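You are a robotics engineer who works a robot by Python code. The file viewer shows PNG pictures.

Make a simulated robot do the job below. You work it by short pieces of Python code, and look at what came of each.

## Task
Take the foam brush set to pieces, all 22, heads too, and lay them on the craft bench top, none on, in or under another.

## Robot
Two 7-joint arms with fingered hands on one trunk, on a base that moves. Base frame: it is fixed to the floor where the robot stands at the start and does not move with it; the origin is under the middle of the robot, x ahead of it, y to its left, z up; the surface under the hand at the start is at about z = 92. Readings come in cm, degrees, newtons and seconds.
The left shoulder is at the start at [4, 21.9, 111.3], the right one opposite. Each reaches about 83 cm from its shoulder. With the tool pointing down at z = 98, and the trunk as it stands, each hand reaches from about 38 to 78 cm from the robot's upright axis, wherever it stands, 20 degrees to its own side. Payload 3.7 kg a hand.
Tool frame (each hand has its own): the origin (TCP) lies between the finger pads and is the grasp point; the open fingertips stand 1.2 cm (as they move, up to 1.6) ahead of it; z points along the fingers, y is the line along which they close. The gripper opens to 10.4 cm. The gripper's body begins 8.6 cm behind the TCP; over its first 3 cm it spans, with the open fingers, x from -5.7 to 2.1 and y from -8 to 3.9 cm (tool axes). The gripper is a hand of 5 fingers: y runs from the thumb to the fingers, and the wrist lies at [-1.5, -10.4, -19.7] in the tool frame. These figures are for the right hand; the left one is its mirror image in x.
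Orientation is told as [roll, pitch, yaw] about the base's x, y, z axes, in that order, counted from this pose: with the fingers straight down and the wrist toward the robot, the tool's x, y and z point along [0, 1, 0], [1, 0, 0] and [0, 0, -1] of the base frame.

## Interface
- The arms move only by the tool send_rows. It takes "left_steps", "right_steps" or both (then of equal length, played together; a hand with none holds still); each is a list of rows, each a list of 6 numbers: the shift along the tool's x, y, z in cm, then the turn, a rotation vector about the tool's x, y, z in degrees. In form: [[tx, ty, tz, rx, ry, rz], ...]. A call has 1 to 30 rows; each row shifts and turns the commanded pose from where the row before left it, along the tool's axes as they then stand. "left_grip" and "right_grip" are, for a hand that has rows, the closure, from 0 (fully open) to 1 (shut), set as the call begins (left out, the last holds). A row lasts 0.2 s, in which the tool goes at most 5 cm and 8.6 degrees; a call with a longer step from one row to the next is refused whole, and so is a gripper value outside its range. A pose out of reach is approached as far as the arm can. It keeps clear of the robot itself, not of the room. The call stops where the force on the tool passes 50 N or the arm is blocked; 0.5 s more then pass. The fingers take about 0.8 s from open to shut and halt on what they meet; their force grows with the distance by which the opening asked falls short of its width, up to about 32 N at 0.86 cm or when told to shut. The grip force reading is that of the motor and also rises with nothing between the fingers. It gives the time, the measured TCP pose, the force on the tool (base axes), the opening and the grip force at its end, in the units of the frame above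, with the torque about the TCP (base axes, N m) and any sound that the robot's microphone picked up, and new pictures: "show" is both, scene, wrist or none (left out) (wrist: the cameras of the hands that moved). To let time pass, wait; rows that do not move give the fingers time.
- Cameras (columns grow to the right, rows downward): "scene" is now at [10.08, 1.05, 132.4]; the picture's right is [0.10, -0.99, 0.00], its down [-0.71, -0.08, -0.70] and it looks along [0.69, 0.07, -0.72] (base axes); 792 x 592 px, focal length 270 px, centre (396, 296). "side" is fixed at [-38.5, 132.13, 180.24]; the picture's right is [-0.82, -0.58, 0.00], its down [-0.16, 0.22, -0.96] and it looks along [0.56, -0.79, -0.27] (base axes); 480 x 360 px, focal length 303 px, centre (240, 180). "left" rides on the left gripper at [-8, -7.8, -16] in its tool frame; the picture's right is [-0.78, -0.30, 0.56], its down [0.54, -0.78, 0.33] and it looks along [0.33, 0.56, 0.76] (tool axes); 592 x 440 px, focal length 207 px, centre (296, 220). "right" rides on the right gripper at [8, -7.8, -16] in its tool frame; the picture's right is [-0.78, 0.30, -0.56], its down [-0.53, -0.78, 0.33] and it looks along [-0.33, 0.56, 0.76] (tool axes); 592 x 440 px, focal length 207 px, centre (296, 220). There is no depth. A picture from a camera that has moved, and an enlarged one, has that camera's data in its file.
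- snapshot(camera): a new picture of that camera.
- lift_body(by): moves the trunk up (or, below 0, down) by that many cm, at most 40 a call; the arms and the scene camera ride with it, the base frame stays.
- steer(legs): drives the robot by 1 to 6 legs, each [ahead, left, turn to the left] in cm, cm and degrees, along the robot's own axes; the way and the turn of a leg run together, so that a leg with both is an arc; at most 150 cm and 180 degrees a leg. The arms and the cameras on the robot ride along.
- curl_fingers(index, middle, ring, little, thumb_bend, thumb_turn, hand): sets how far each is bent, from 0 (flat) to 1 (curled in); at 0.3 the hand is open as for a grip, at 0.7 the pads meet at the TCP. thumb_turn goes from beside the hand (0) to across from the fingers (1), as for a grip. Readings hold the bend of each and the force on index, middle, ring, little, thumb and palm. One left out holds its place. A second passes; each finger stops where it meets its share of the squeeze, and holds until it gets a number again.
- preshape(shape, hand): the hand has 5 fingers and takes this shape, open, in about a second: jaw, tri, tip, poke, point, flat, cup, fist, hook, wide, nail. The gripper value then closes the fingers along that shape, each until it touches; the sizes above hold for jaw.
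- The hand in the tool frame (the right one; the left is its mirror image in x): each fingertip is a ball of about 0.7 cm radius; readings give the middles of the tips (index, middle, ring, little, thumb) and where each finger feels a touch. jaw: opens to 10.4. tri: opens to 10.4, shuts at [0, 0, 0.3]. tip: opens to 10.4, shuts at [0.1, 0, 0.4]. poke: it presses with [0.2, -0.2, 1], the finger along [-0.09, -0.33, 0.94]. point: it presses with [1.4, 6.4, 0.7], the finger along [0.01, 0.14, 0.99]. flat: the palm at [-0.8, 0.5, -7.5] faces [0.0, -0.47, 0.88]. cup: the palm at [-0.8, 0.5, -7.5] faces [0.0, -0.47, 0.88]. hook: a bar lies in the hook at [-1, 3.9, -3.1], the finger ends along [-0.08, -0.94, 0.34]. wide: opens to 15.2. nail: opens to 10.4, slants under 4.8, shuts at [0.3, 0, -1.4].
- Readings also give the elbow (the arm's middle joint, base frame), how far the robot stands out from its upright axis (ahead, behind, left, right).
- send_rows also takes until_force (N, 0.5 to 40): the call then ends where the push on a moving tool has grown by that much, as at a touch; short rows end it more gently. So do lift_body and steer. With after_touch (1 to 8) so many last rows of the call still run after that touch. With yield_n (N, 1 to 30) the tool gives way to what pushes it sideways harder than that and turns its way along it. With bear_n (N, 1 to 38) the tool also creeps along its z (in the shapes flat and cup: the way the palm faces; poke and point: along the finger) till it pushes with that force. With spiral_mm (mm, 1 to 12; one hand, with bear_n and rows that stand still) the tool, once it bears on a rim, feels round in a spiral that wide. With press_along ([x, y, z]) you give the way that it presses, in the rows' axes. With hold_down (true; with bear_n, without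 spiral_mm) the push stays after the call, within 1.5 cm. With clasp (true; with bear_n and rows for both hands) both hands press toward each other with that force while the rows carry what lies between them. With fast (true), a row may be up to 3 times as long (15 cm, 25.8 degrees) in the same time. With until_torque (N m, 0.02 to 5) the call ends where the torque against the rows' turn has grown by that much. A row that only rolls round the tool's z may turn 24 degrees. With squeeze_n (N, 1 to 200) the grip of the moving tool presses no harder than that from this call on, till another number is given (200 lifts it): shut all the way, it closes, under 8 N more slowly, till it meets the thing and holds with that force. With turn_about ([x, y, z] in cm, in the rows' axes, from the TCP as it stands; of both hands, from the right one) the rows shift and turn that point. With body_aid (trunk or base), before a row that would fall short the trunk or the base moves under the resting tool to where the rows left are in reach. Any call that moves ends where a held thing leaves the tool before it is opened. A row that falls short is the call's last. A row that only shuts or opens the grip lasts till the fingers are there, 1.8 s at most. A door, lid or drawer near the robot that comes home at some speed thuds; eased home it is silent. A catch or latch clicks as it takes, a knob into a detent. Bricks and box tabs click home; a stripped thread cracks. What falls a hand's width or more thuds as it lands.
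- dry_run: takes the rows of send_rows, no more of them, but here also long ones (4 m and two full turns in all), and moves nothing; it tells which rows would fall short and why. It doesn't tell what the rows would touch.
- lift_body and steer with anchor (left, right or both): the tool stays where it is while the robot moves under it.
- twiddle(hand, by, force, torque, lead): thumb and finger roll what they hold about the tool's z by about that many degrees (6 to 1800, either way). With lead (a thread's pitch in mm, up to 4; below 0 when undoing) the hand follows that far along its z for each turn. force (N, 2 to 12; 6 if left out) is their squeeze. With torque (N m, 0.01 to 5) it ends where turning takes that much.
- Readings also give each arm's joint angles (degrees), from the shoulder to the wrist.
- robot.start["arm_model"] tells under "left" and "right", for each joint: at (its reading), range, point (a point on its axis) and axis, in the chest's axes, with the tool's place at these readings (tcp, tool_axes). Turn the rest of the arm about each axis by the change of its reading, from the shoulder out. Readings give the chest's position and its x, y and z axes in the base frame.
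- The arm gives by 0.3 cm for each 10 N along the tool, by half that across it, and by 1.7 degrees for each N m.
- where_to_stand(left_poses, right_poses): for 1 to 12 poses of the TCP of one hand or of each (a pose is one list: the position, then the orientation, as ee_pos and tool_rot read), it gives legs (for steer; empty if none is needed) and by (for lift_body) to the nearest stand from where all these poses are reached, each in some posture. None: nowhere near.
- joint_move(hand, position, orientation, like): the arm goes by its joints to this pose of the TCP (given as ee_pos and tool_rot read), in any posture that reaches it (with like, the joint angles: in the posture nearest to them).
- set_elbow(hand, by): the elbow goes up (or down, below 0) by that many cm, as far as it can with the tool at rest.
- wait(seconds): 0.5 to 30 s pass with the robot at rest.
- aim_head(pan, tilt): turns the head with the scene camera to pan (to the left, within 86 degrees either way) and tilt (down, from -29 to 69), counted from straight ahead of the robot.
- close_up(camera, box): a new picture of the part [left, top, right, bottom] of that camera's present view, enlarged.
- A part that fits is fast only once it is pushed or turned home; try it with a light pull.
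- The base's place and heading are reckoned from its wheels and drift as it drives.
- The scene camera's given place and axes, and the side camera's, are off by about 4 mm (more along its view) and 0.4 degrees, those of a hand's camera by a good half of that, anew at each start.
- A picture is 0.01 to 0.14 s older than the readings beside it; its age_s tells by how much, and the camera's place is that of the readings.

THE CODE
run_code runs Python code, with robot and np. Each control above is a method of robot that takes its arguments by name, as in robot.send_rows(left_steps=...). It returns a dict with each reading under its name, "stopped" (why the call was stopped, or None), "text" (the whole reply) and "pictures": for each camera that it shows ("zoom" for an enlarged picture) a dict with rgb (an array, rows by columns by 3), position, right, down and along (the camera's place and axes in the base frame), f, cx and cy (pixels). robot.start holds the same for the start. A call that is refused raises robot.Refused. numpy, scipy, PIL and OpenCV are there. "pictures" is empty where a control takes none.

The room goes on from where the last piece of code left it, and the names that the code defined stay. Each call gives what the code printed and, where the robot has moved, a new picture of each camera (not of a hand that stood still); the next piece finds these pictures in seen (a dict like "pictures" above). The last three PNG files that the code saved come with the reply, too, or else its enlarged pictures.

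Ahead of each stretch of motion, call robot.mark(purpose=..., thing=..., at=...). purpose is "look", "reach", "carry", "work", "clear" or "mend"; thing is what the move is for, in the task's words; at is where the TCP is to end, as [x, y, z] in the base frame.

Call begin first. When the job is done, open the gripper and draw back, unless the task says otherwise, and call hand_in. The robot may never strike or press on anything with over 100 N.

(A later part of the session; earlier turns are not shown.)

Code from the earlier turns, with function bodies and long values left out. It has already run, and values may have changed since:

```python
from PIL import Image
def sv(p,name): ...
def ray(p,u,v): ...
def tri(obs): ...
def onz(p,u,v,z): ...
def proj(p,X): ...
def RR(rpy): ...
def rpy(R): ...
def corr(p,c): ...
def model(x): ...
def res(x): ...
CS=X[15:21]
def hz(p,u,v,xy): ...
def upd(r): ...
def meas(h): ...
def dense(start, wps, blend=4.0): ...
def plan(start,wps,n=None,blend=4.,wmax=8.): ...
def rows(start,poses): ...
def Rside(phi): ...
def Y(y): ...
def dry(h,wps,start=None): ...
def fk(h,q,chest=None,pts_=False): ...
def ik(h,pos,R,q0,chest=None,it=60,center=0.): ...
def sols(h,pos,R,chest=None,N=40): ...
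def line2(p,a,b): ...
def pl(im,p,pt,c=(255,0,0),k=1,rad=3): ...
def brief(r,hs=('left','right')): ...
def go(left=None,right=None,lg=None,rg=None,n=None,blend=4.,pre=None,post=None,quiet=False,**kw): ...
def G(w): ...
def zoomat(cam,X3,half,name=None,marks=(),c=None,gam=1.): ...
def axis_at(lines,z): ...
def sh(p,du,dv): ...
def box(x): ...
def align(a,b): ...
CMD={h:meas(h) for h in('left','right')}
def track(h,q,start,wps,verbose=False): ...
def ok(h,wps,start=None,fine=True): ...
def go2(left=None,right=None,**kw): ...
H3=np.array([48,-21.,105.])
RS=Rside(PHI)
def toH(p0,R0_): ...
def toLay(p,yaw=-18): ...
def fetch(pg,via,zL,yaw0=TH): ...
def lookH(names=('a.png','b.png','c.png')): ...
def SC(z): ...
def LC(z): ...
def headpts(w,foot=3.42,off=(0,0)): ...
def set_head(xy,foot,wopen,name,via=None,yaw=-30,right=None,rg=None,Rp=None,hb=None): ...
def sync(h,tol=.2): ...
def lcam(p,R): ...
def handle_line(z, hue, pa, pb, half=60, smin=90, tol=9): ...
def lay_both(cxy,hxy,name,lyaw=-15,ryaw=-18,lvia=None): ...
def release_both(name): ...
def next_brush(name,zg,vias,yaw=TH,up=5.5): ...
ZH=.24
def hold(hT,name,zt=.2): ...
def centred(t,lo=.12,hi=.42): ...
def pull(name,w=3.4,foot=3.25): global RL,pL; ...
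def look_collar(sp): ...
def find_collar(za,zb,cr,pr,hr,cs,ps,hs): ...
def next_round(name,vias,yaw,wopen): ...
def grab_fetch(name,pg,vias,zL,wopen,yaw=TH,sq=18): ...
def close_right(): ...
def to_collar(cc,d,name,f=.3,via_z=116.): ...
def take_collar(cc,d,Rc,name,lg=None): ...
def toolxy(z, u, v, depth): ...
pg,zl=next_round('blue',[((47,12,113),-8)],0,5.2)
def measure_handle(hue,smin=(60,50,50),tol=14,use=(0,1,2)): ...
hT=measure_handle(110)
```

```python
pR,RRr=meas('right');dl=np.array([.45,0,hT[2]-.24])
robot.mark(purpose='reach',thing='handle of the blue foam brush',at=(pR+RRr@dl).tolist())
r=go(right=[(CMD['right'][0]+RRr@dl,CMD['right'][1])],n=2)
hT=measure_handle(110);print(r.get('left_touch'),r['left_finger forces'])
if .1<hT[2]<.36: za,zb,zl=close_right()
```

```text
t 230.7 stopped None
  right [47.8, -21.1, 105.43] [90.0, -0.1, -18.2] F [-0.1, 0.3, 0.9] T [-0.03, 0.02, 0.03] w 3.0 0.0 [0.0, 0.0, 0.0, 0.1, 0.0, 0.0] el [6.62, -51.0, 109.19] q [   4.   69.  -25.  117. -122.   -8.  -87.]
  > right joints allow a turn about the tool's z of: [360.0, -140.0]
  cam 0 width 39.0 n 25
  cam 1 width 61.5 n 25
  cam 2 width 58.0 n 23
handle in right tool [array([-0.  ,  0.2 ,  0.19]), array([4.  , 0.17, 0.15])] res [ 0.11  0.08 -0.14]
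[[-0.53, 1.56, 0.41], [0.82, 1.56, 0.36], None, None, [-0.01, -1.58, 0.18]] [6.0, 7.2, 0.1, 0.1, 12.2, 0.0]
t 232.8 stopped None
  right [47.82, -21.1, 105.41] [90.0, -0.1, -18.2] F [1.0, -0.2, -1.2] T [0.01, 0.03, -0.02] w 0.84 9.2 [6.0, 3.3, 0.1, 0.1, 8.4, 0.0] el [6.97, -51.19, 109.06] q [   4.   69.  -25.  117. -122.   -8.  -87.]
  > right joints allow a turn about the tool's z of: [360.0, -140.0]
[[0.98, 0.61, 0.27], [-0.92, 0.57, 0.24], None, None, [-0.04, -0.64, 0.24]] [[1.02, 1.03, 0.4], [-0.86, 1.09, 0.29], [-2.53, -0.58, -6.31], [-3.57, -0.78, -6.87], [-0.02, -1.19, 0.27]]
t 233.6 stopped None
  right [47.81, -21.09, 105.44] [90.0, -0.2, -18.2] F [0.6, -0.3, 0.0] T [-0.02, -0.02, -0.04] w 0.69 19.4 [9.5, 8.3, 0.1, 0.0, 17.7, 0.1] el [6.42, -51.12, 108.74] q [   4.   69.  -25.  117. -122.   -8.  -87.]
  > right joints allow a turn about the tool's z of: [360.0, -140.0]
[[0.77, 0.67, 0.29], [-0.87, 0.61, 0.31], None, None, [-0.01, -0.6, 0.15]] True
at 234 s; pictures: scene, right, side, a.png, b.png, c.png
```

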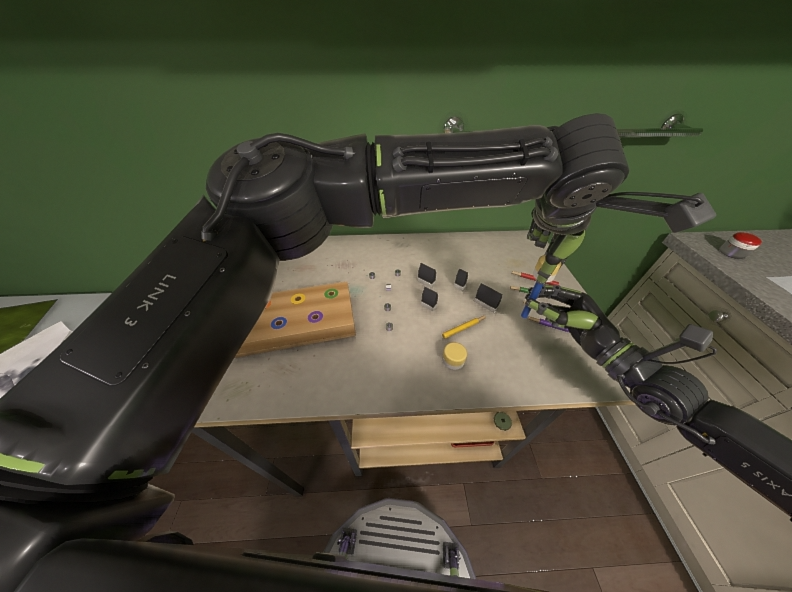

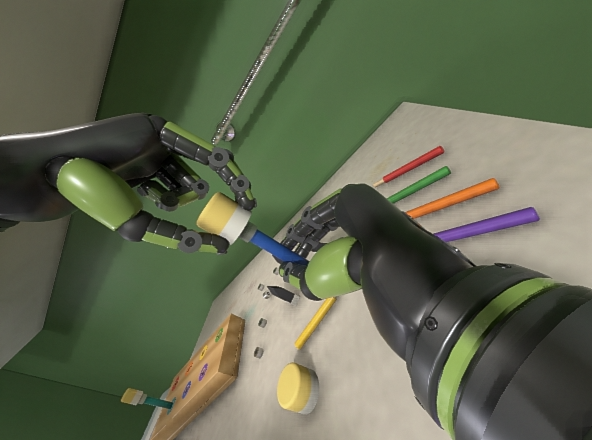

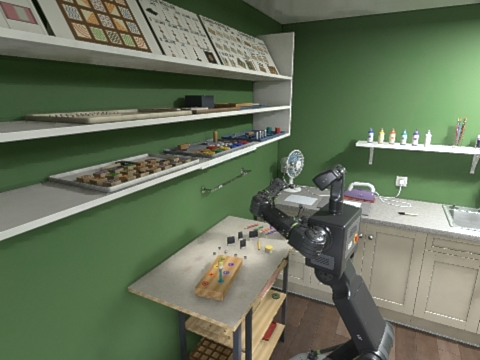

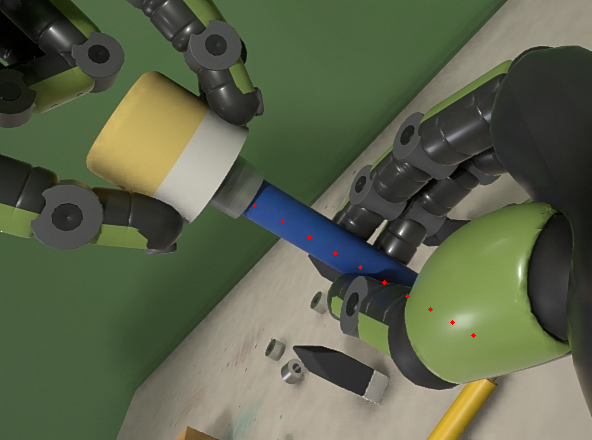

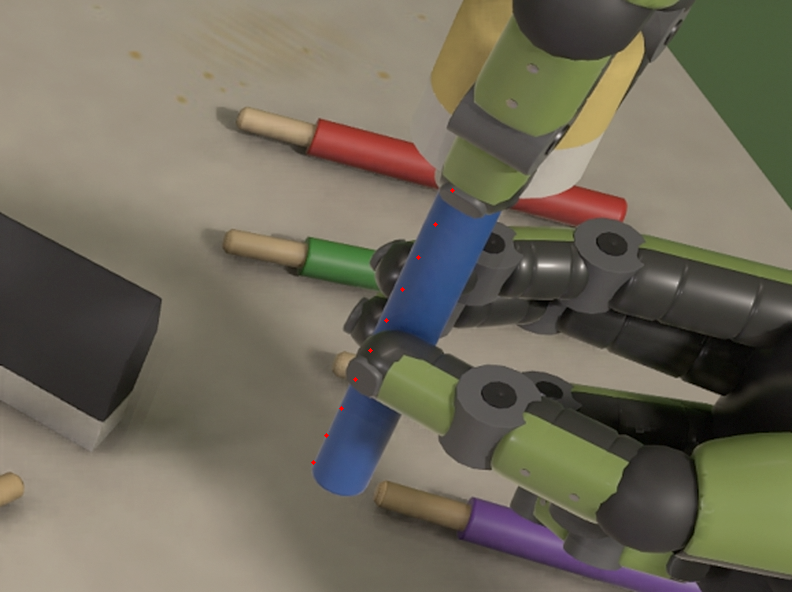

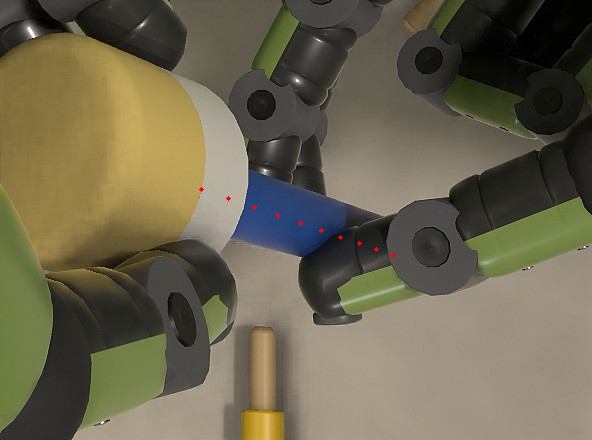

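```python
robot.mark(purpose='mend',thing='grip on the handle of the blue foam brush',at=(CMD['right'][0]-RS[:,2]*.2).tolist())
r=go(left=[],right=[],lg=1.,rg=G(2.3),squeeze_n=21,n=3);print(r.get('left_touch'))
hT=measure_handle(110)
```

```text
!! left off by [ 0.11 -0.15  0.26]
t 235.2 stopped None
  left [47.94, -21.1, 112.16] [-0.2, -0.2, -31.9] F [1.1, -0.3, 0.4] T [0.01, -0.02, 0.01] w 2.46 14.8 [6.3, 7.9, 0.0, 0.0, 13.6, 0.0] el [33.67, 14.78, 129.58] q [106.  -9. -88.  72.  76. -70.  55.]
  right [47.81, -21.1, 105.42] [90.0, -0.2, -18.2] F [-0.5, -0.4, -0.3] T [0.0, -0.02, -0.04] w 2.27 0.0 [0.0, 0.1, 0.1, 0.1, 0.0, 0.0] el [6.79, -51.27, 108.59] q [   4.   69.  -25.  117. -122.   -8.  -87.]
  > left joints allow a turn about the tool's z of: [80.0, -40.0]
  > right joints allow a turn about the tool's z of: [360.0, -140.0]
[[-0.49, 1.49, 0.38], [0.81, 1.63, 0.38], None, None, [-0.02, -1.62, 0.12]]
  cam 0 width 39.5 n 21
  cam 1 width 61.5 n 25
  cam 2 width 61.0 n 17
handle in right tool [array([-0.  ,  0.16,  0.1 ]), array([4.  , 0.22, 0.05])] res [ 0.08  0.07 -0.12]
at 235 s; pictures: scene, right, side, a.png, b.png, c.png
```

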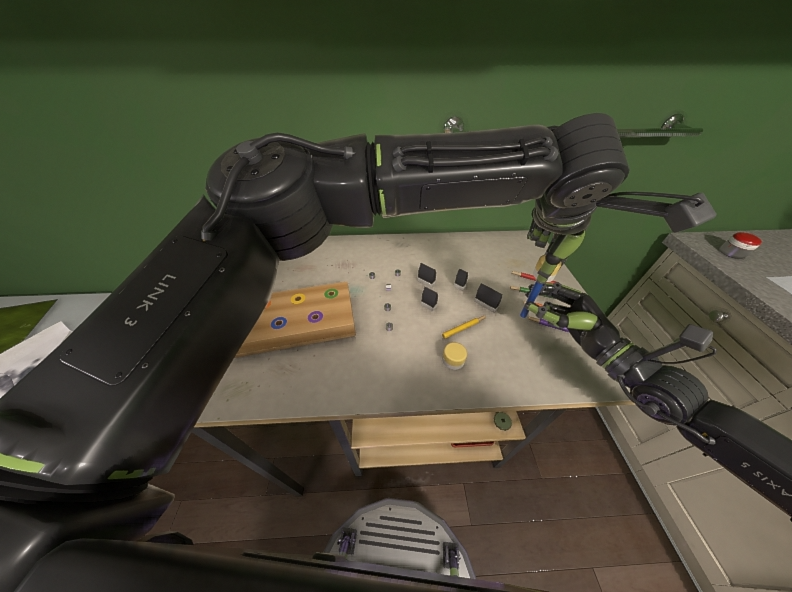

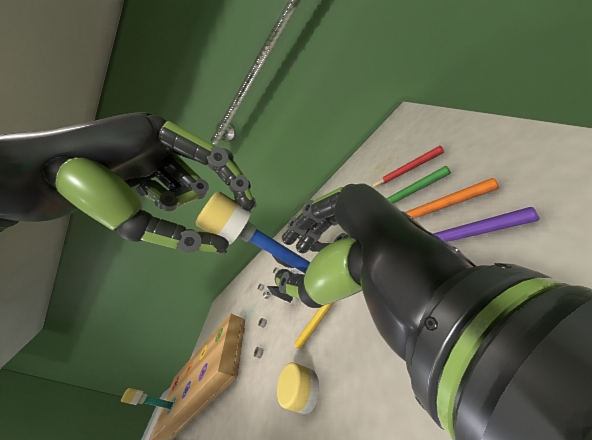

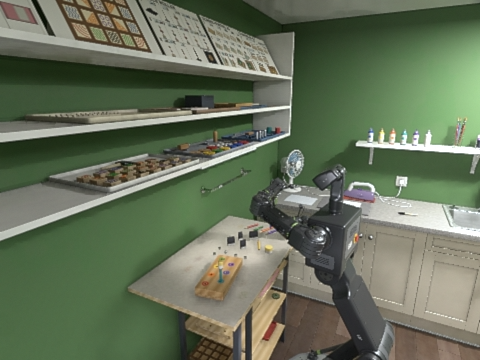

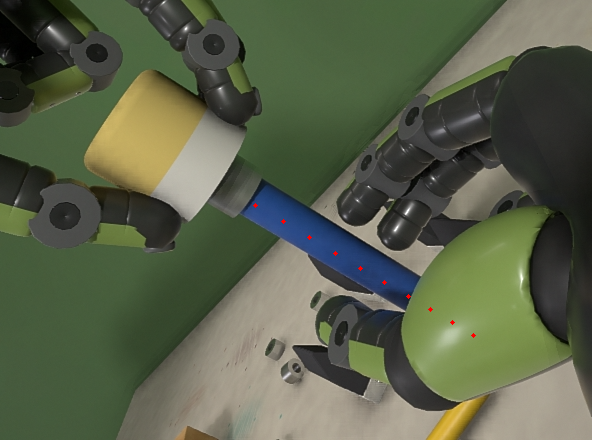

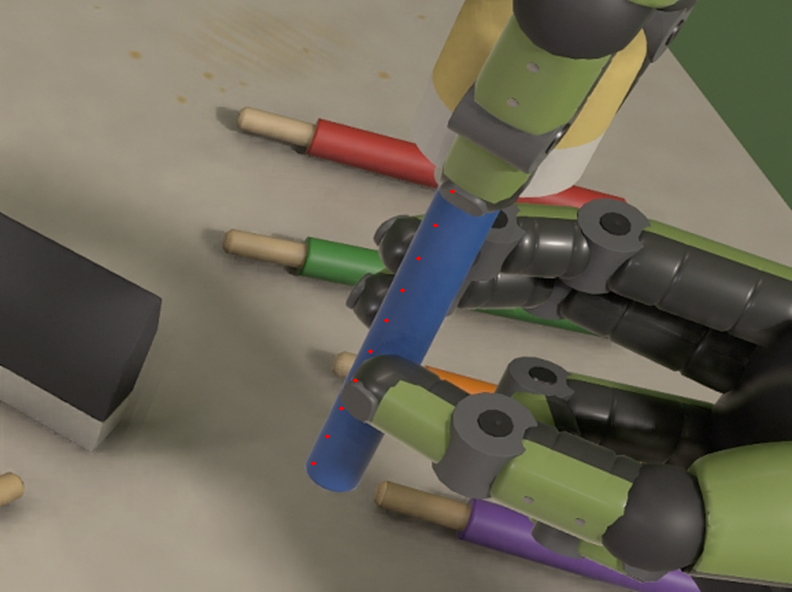

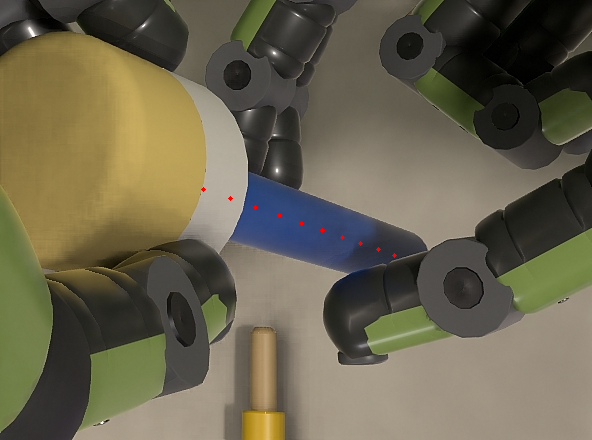

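```python
pR,RRr=meas('right');dl=np.array([0,.1,hT[2]-.32])
r=go(right=[(CMD['right'][0]+RRr@dl,CMD['right'][1])],n=2)
hT=measure_handle(110)
if .22<hT[2]<.42: za,zb,zl=close_right()
```

```text
t 235.9 stopped None
  right [47.82, -21.51, 105.47] [90.0, -0.1, -18.1] F [-0.3, 0.0, 0.2] T [0.01, -0.03, 0.03] w 2.27 0.0 [0.1, 0.0, 0.0, 0.1, 0.0, 0.0] el [6.81, -51.35, 109.4] q [   5.   70.  -26.  117. -122.   -8.  -86.]
  > right joints allow a turn about the tool's z of: [360.0, -140.0]
  cam 0 width 39.0 n 18
  cam 1 width 62.0 n 25
  cam 2 width 60.5 n 18
handle in right tool [array([ 0.  , -0.03,  0.48]), array([4.  , 0.02, 0.42])] res [ 0.05  0.05 -0.08]
at 236 s; pictures: scene, side, a.png, b.png, c.png
```

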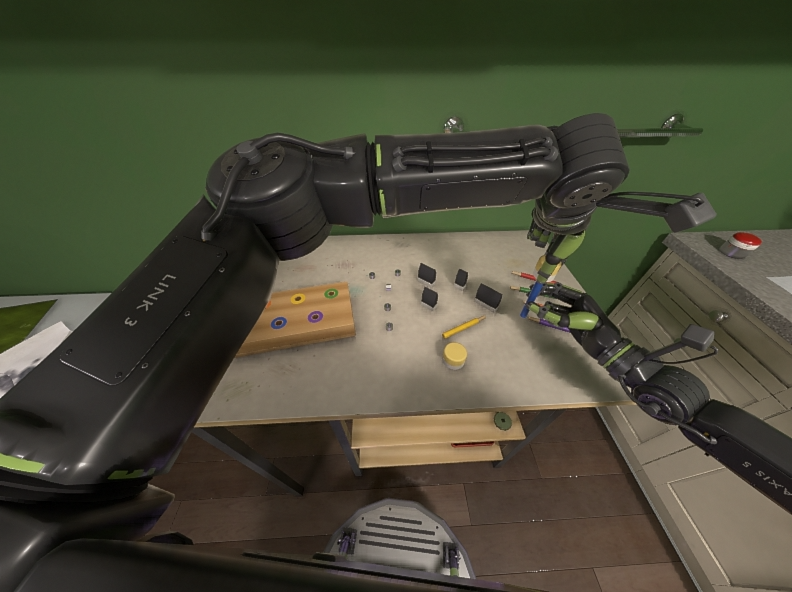

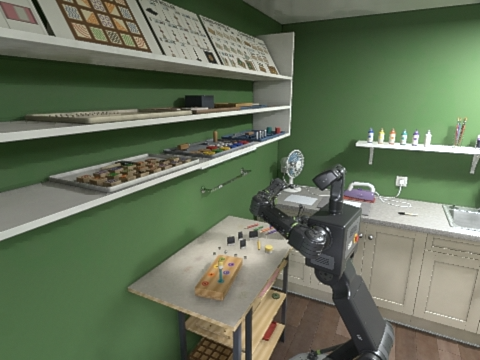

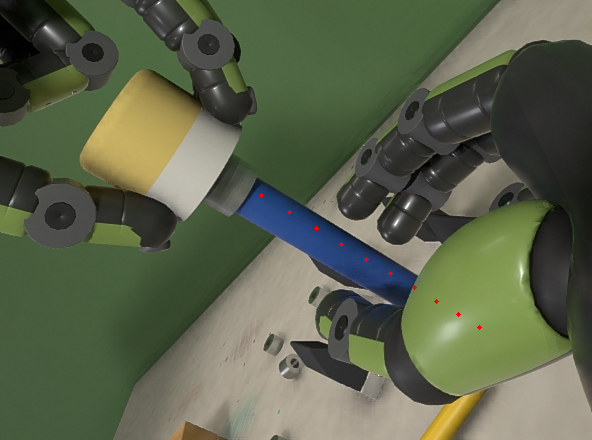

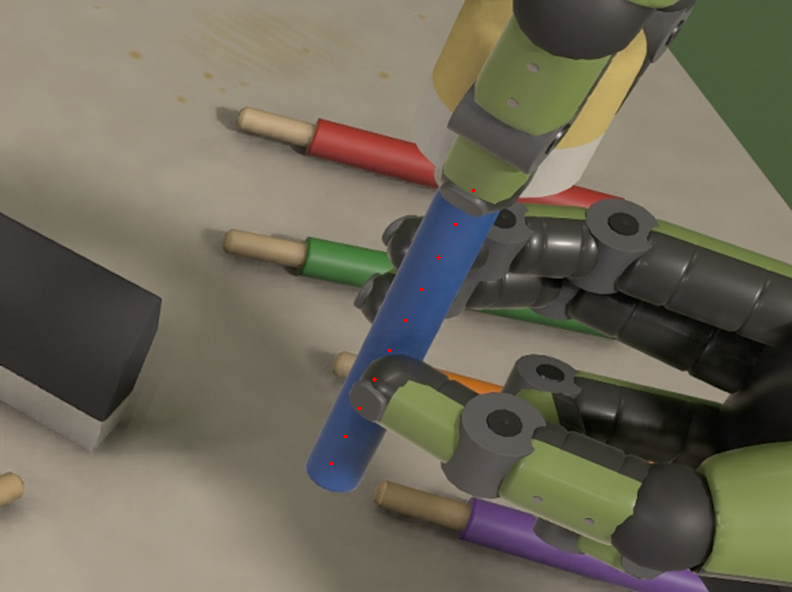

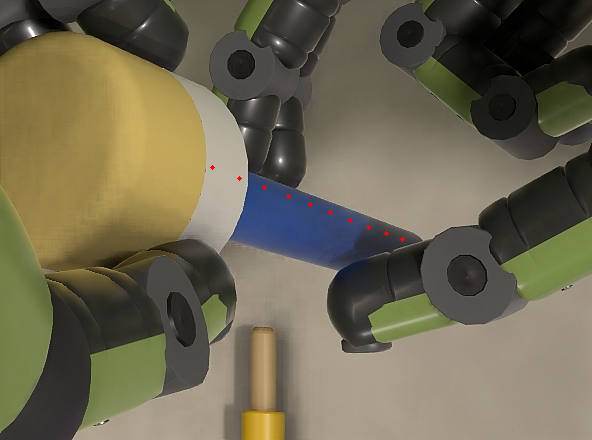

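```python
za,zb,zl=close_right()
```

```text
t 237.4 stopped None
  right [47.84, -21.52, 105.49] [90.0, -0.1, -18.2] F [0.5, -0.3, 0.1] T [0.0, 0.04, -0.03] w 0.47 9.5 [6.5, 2.7, 0.0, 0.0, 8.9, 0.1] el [6.79, -51.44, 109.25] q [   5.   70.  -26.  117. -122.   -8.  -86.]
  > right joints allow a turn about the tool's z of: [360.0, -140.0]
[[0.93, 0.46, 0.46], [-0.87, 0.37, 0.48], None, None, [-0.04, -0.75, 0.44]] [[0.93, 0.9, 0.46], [-0.91, 1.0, 0.29], [-2.54, -0.81, -6.03], [-3.57, -0.82, -6.6], [0.02, -1.33, 0.38]]
at 237 s; pictures: scene, right, side, a.png, b.png, c.png
```

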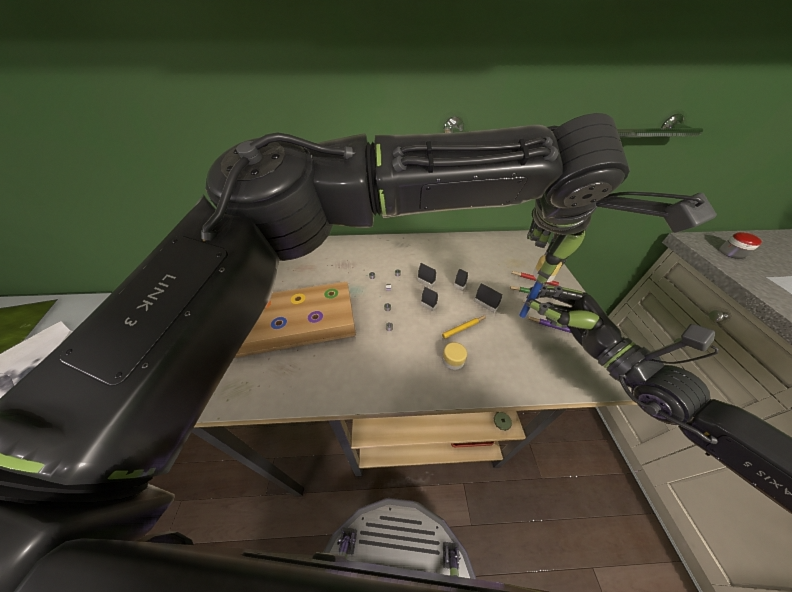

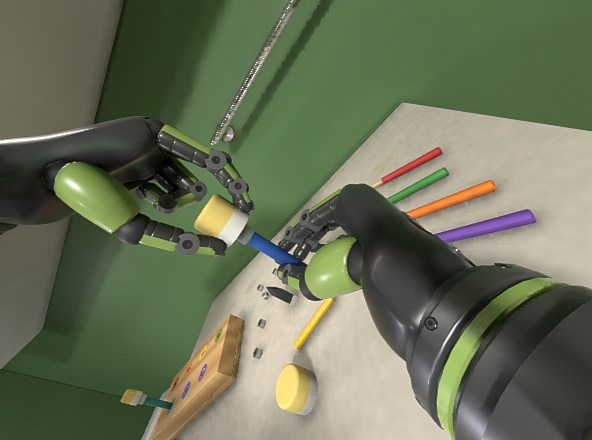

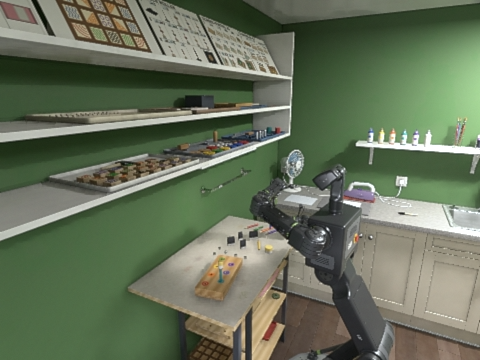

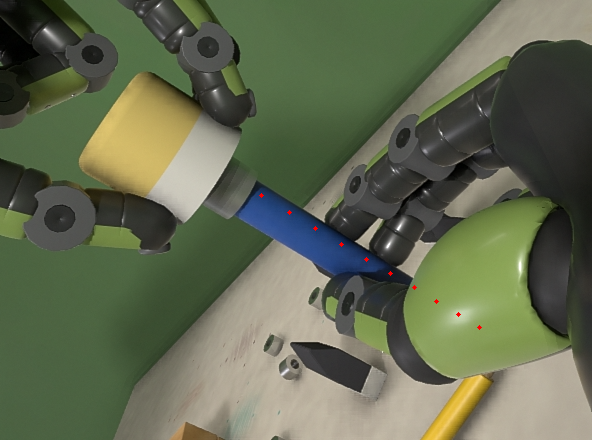

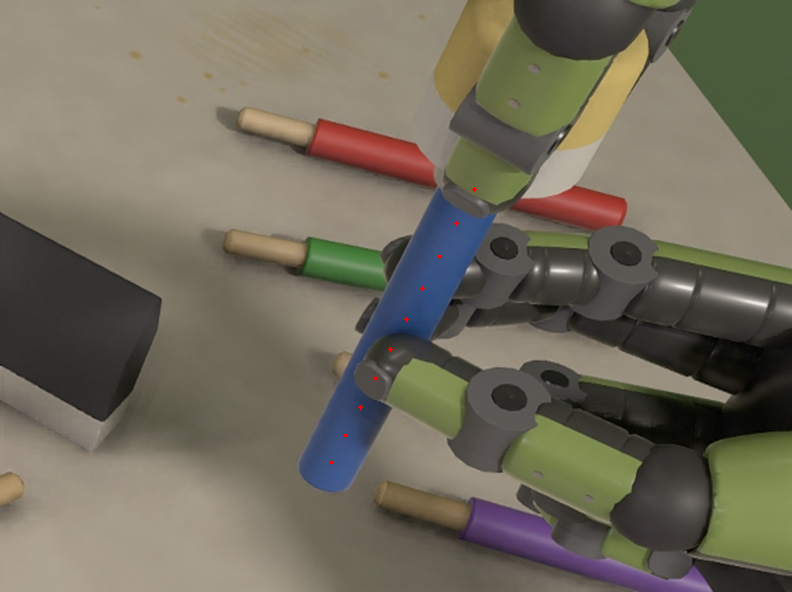

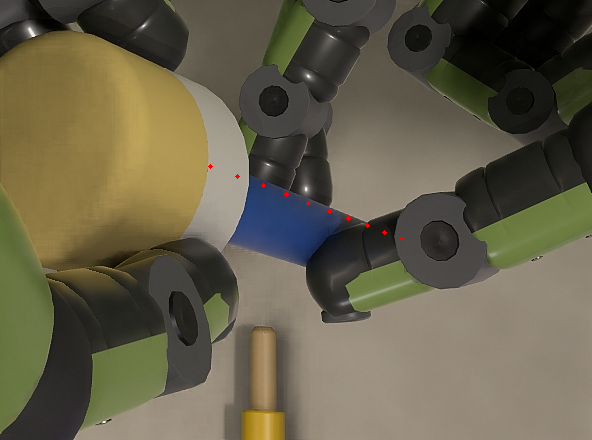

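```python
r=go(right=[(CMD['right'][0]+RS@[0,0,.12],CMD['right'][1])],rg=G(1.9),n=3)
hT=measure_handle(110)
z0=zoomat('scene',H3+[0,0,1],36,'d.png',c=CS,gam=.8)
r=go(right=[],rg=1.,squeeze_n=6,n=3);t=r.get('right_touch');print(t,r['right_fingertips'])
za,zb,zl=lookH(('a.png','b.png',None));Image.open('d.png').save('d.png')
```

```text
t 239.0 stopped None
  right [47.9, -21.37, 105.55] [90.0, -0.2, -18.2] F [-0.3, 0.1, -0.5] T [0.03, 0.01, 0.01] w 2.03 0.0 [0.1, 0.0, 0.0, 0.0, 0.1, 0.1] el [6.64, -51.27, 109.08] q [   5.   69.  -26.  117. -122.   -8.  -86.]
  > right joints allow a turn about the tool's z of: [360.0, -140.0]
  cam 0 width 39.5 n 19
  cam 1 width 62.0 n 25
  cam 2 width 61.0 n 20
handle in right tool [array([ 0.  , -0.2 ,  0.34]), array([ 4.  , -0.08,  0.3 ])] res [ 0.05  0.05 -0.08]
t 240.7 stopped None
  right [47.89, -21.37, 105.53] [90.0, -0.1, -18.1] F [-0.4, 0.1, -0.5] T [0.01, 0.03, 0.01] w 0.84 5.9 [3.7, 2.1, 0.0, 0.0, 5.7, 0.0] el [6.64, -51.27, 109.08] q [   5.   69.  -26.  117. -122.   -8.  -86.]
  > right joints allow a turn about the tool's z of: [360.0, -140.0]
[[0.86, 0.43, 0.41], [-0.76, 0.51, 0.34], None, None, [-0.04, -0.75, 0.32]] [[0.92, 0.99, 0.47], [-0.8, 1.13, 0.39], [-2.42, -0.69, -6.29], [-3.59, -0.72, -6.83], [0.09, -1.29, 0.31]]
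at 241 s; pictures: scene, right, side, a.png, b.png, d.png
```

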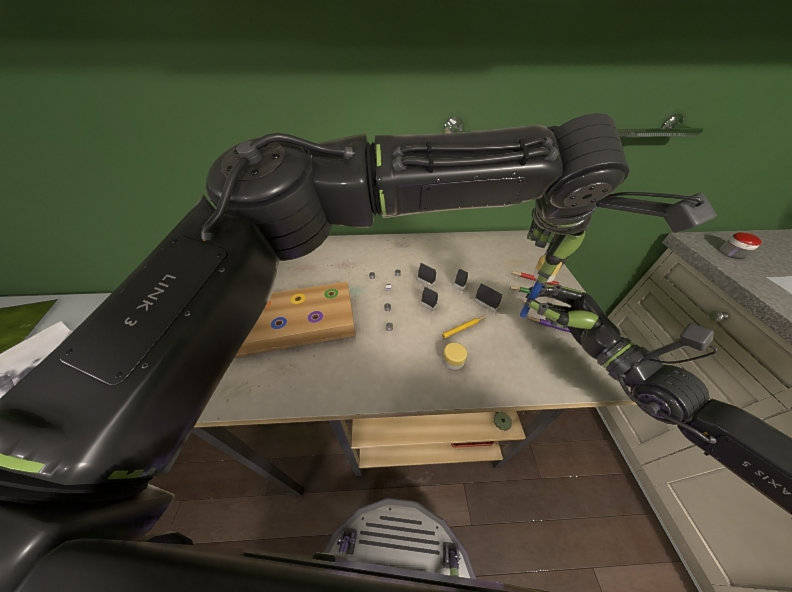

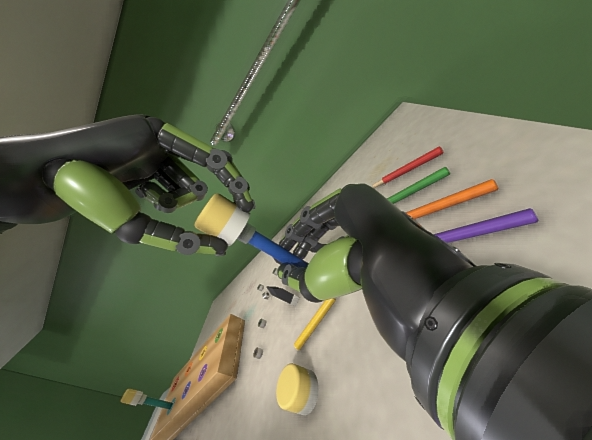

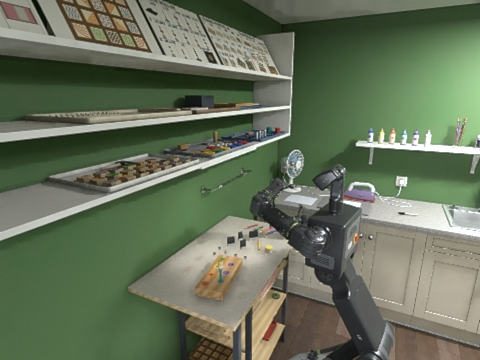

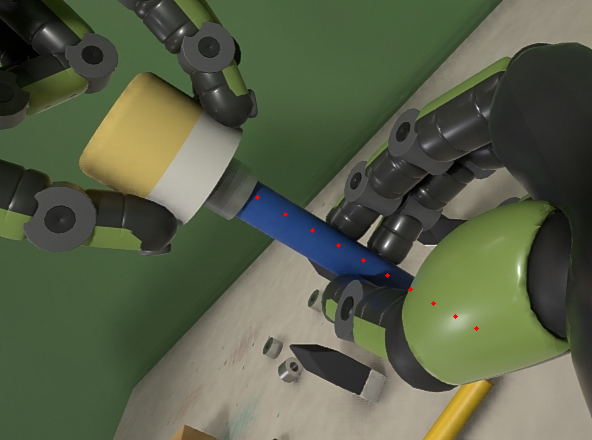

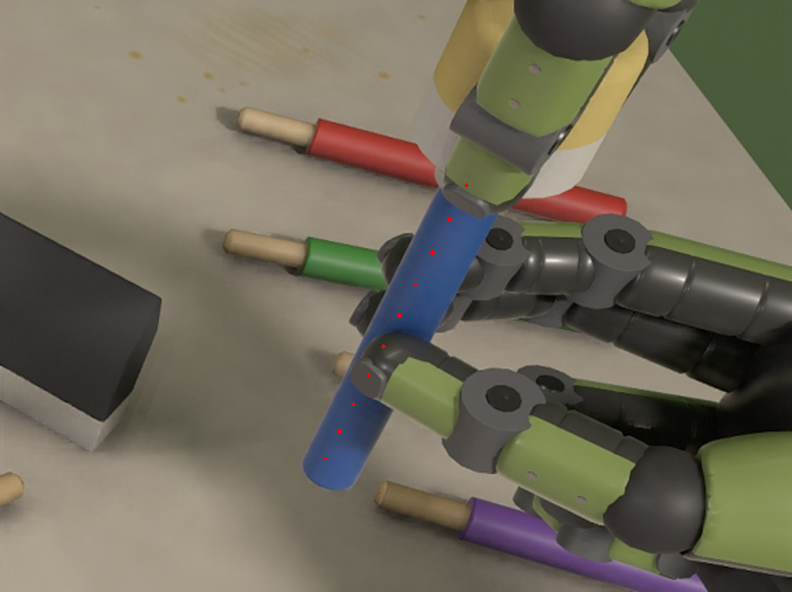

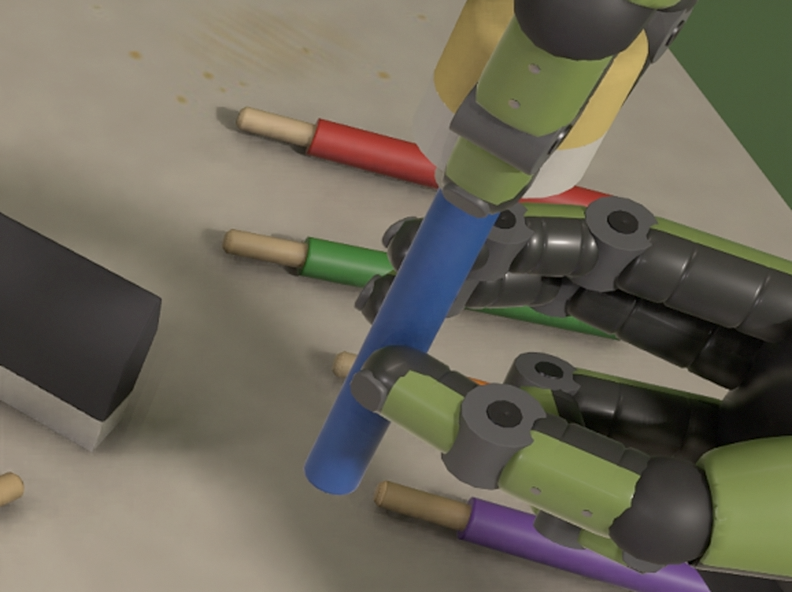

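```python
r=go(right=[],rg=1.,squeeze_n=20,n=2);t=r.get('right_touch');print(t,centred(t),r['left_finger forces'])
assert centred(t,.25,.42)
za,zb=pull('blue',0,1.3)
```

```text
t 241.4 stopped None
  right [47.88, -21.36, 105.56] [90.1, -0.2, -18.1] F [-1.0, 0.0, 0.1] T [0.0, 0.0, 0.03] w 0.66 19.3 [10.7, 8.2, 0.0, 0.0, 19.2, 0.0] el [6.64, -51.27, 109.08] q [   5.   70.  -26.  117. -122.   -8.  -86.]
  > right joints allow a turn about the tool's z of: [360.0, -140.0]
[[0.85, 0.58, 0.45], [-1.0, 0.61, 0.26], None, None, [0.0, -0.7, 0.27]] True [6.5, 8.2, 0.0, 0.1, 13.9, 0.1]
t 242.6 stopped None
  left [47.9, -21.1, 113.08] [-0.2, 0.0, -32.1] F [0.0, -0.2, -8.8] T [-0.02, 0.02, 0.0] w 2.35 20.9 [10.2, 9.6, 0.0, 0.0, 18.6, 0.2] el [33.91, 14.68, 129.79] q [106.  -9. -87.  72.  76. -71.  54.]
  > left joints allow a turn about the tool's z of: [80.0, -40.0]
[[0.84, 0.6, 0.44], [-0.88, 0.5, 0.28], None, None, [0.13, -0.69, 0.25]] [10.7, 7.8, 0.0, 0.0, 19.2, 0.1] 0.63
!! left off by [0.02 0.06 0.32]
t 244.7 stopped None
  left [47.85, -20.89, 115.42] [-0.2, -0.2, -31.9] F [-0.5, -0.3, -0.9] T [-0.02, 0.01, 0.03] w 2.37 14.4 [7.4, 8.0, 0.1, 0.0, 15.0, 0.0] el [33.3, 14.66, 130.94] q [108. -10. -85.  70.  78. -73.  52.]
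  > left joints allow a turn about the tool's z of: [70.0, -30.0]
  > heard: pop
[[0.82, 0.68, 0.34], [-0.96, 0.6, 0.31], None, None, [-0.03, -0.6, 0.29]] [10.9, 8.7, 0.1, 0.0, 19.4, 0.1] 0.63 [[-0.45, 1.58, 0.44], [0.8, 1.64, 0.43], None, None, [-0.06, -1.54, 0.19]]
at 245 s; pictures: scene, left, side, a.png, b.png
```

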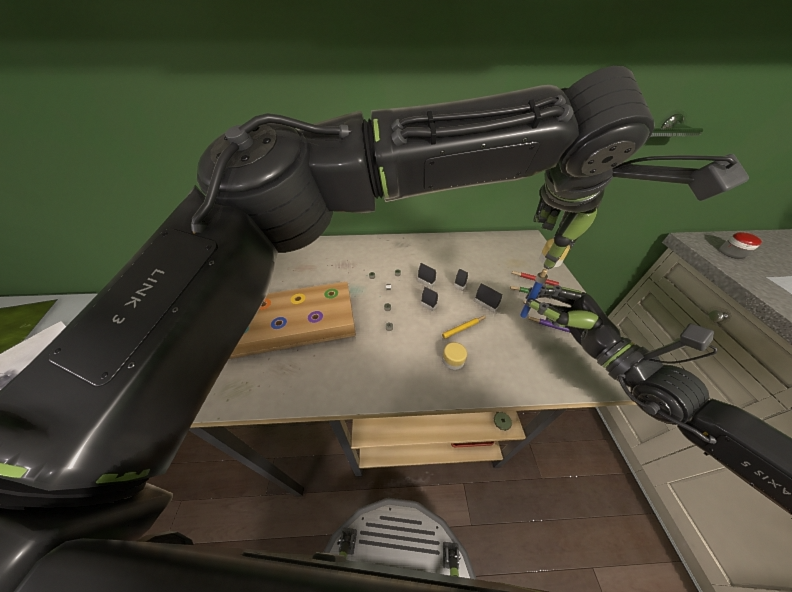

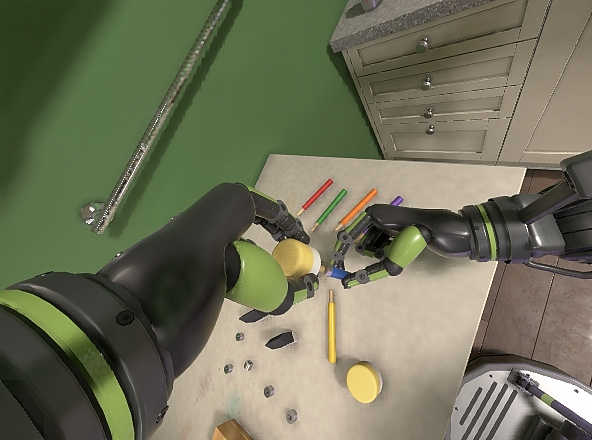

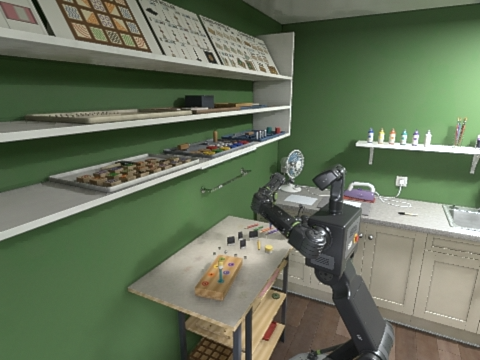

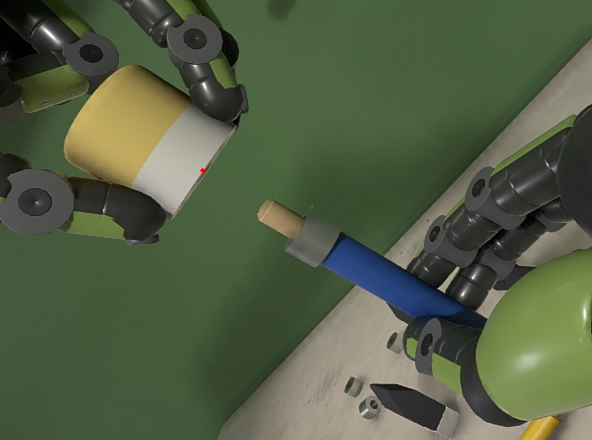

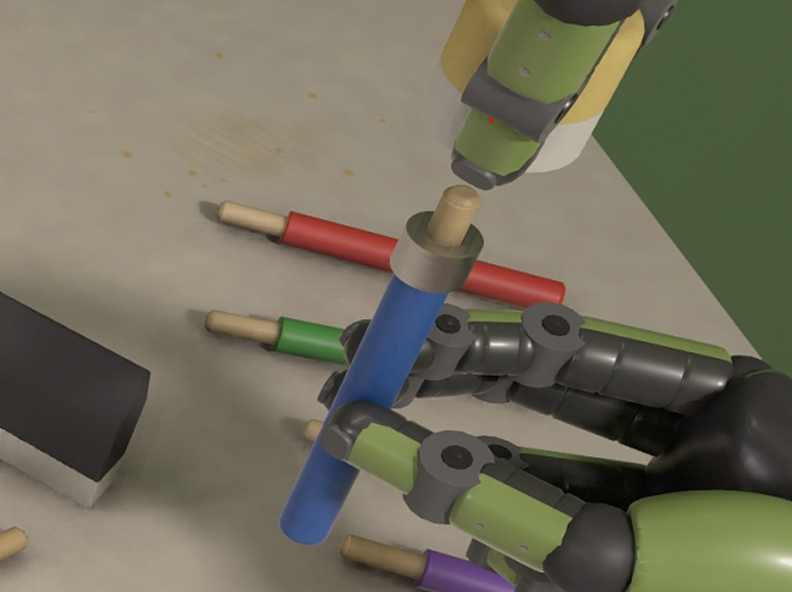

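```python
sync('left',.1)
sp=set_head((46.5,-.5),1.33,4.5,'blue',via=[(47,-11,115)],yaw=-22)
za,zb=look_collar(sp)
```

```text
t 247.4 stopped None
  left [46.54, -0.57, 93.78] [0.0, 0.2, -22.2] F [-0.9, -0.1, -0.5] T [0.01, 0.0, -0.04] w 2.43 14.3 [6.2, 7.4, 0.1, 0.0, 14.1, 0.0] el [33.72, 33.06, 120.32] q [  90.   24. -103.  110.   48.  -65.   77.]
  > left joints allow a turn about the tool's z of: [200.0, -130.0]
t 248.9 stopped stopped in row 5 (left hand): the force on the tool changed by as much as was asked; the commanded pose now lies on the row's line, as far along as the tool got
  left [46.67, -0.56, 93.18] [0.0, 0.1, -22.2] F [0.3, 0.8, 0.6] T [0.01, 0.0, -0.02] w 2.45 17.6 [7.5, 8.9, 0.0, 0.0, 17.3, 0.1] el [33.73, 33.06, 119.73] q [  89.   24. -103.  110.   47.  -65.   77.]
  > left joints allow a turn about the tool's z of: [200.0, -120.0]
  > stopped in row 5 (left hand): the force on the tool changed by as much as was asked; the commanded pose now lies on the row's line, as far along as the tool got
t 250.2 stopped None
  left [46.65, -0.55, 93.17] [0.0, 0.1, -22.2] F [0.3, -1.1, 0.3] T [0.03, -0.06, -0.03] w 4.66 0.2 [0.0, 0.2, 0.1, 0.0, 0.0, 0.0] el [33.73, 33.06, 119.73] q [  89.   24. -104.  110.   47.  -65.   77.]
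  > left joints allow a turn about the tool's z of: [200.0, -120.0]
[[0.86, 0.45, 0.4], [-1.1, 0.64, 0.3], None, None, [-0.09, -0.66, 0.31]] [10.5, 9.0, 0.0, 0.0, 19.6, 0.1]
at 250 s; pictures: scene, left, side, a.png, b.png, c.png
```

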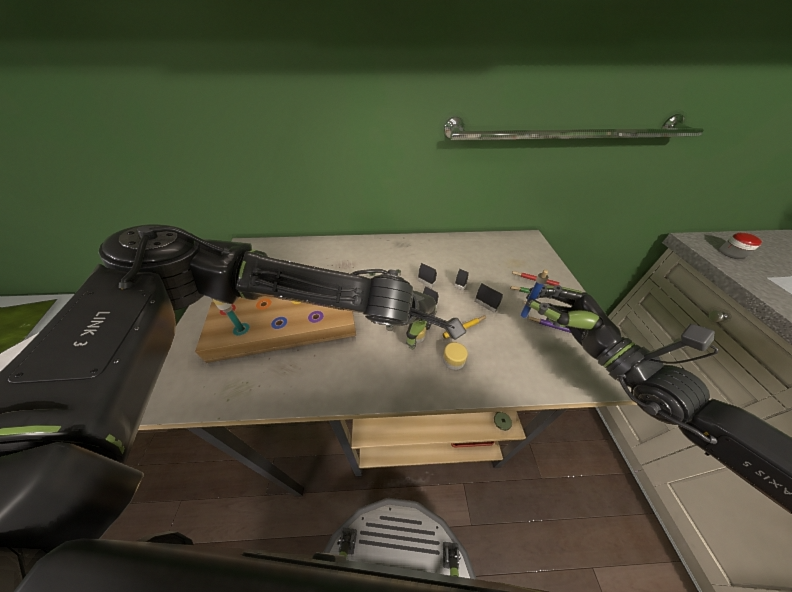

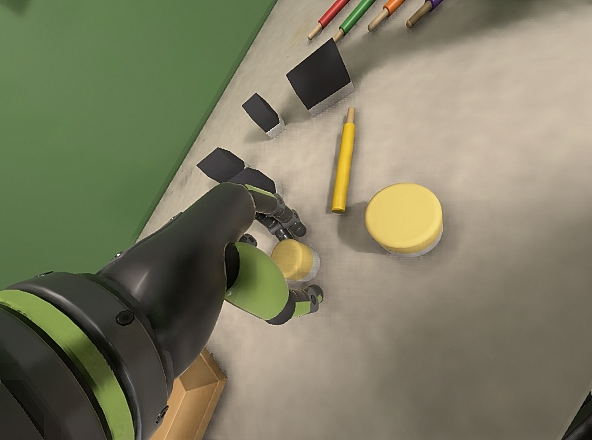

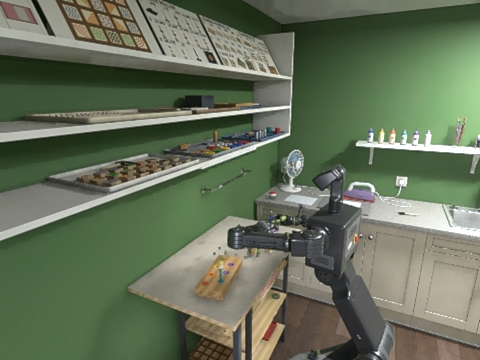

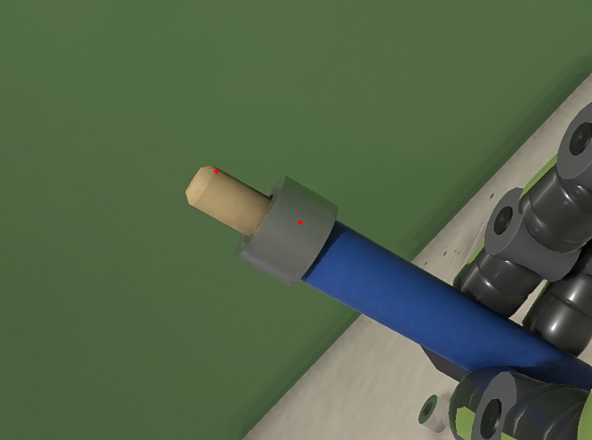

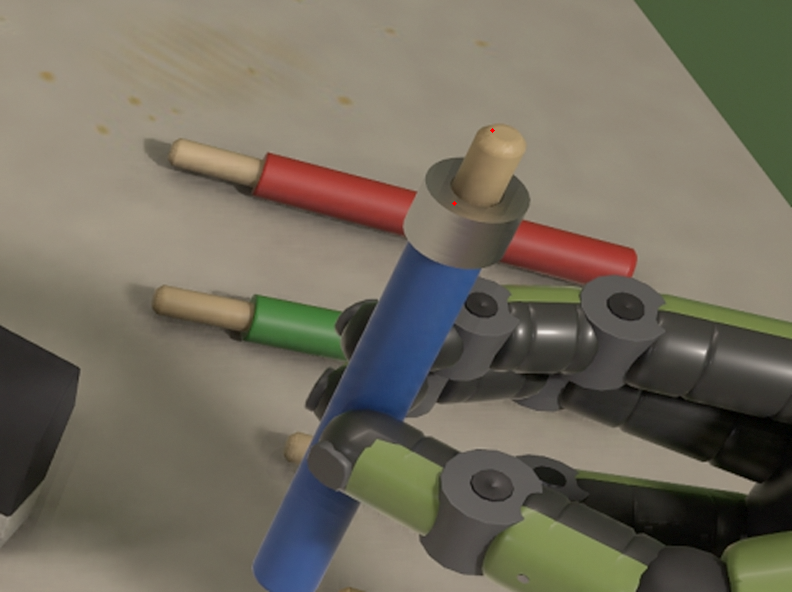

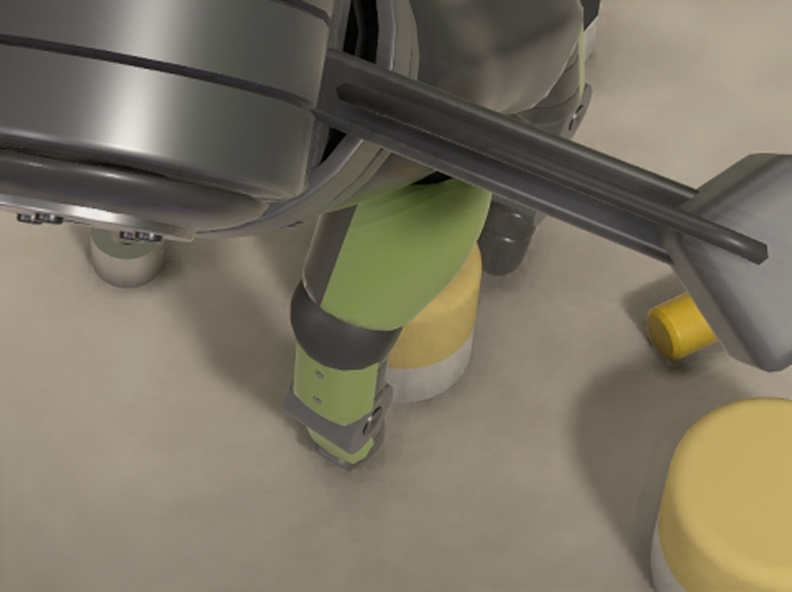

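```python
cc,d=find_collar(za,zb,(288,231),(198,183),(450,322),(466,212),(501,140),(286,574))
Rc,za,zl=to_collar(cc,d,'blue',f=.4)
```

```text
[ 47.68 -20.97 110.35] [0.04, 0.04] [-0.02  0.03  1.  ] [ 4.97 -0.32  0.24]
t 253.5 stopped None
  left [47.58, -20.77, 113.52] [-0.5, -1.7, -31.8] F [0.8, 0.5, -0.8] T [0.0, 0.0, -0.01] w 4.63 0.0 [0.1, 0.1, 0.0, 0.0, 0.1, 0.1] el [33.5, 15.28, 130.37] q [107.  -8. -88.  75.  75. -70.  56.]
  > left joints allow a turn about the tool's z of: [80.0, -40.0]
[[0.86, 0.55, 0.4], [-0.96, 0.6, 0.27], None, None, [-0.1, -0.78, 0.26]] collar in left tool [0.08 0.1  3.18]
at 253 s; pictures: scene, left, side, a.png, c.png
```

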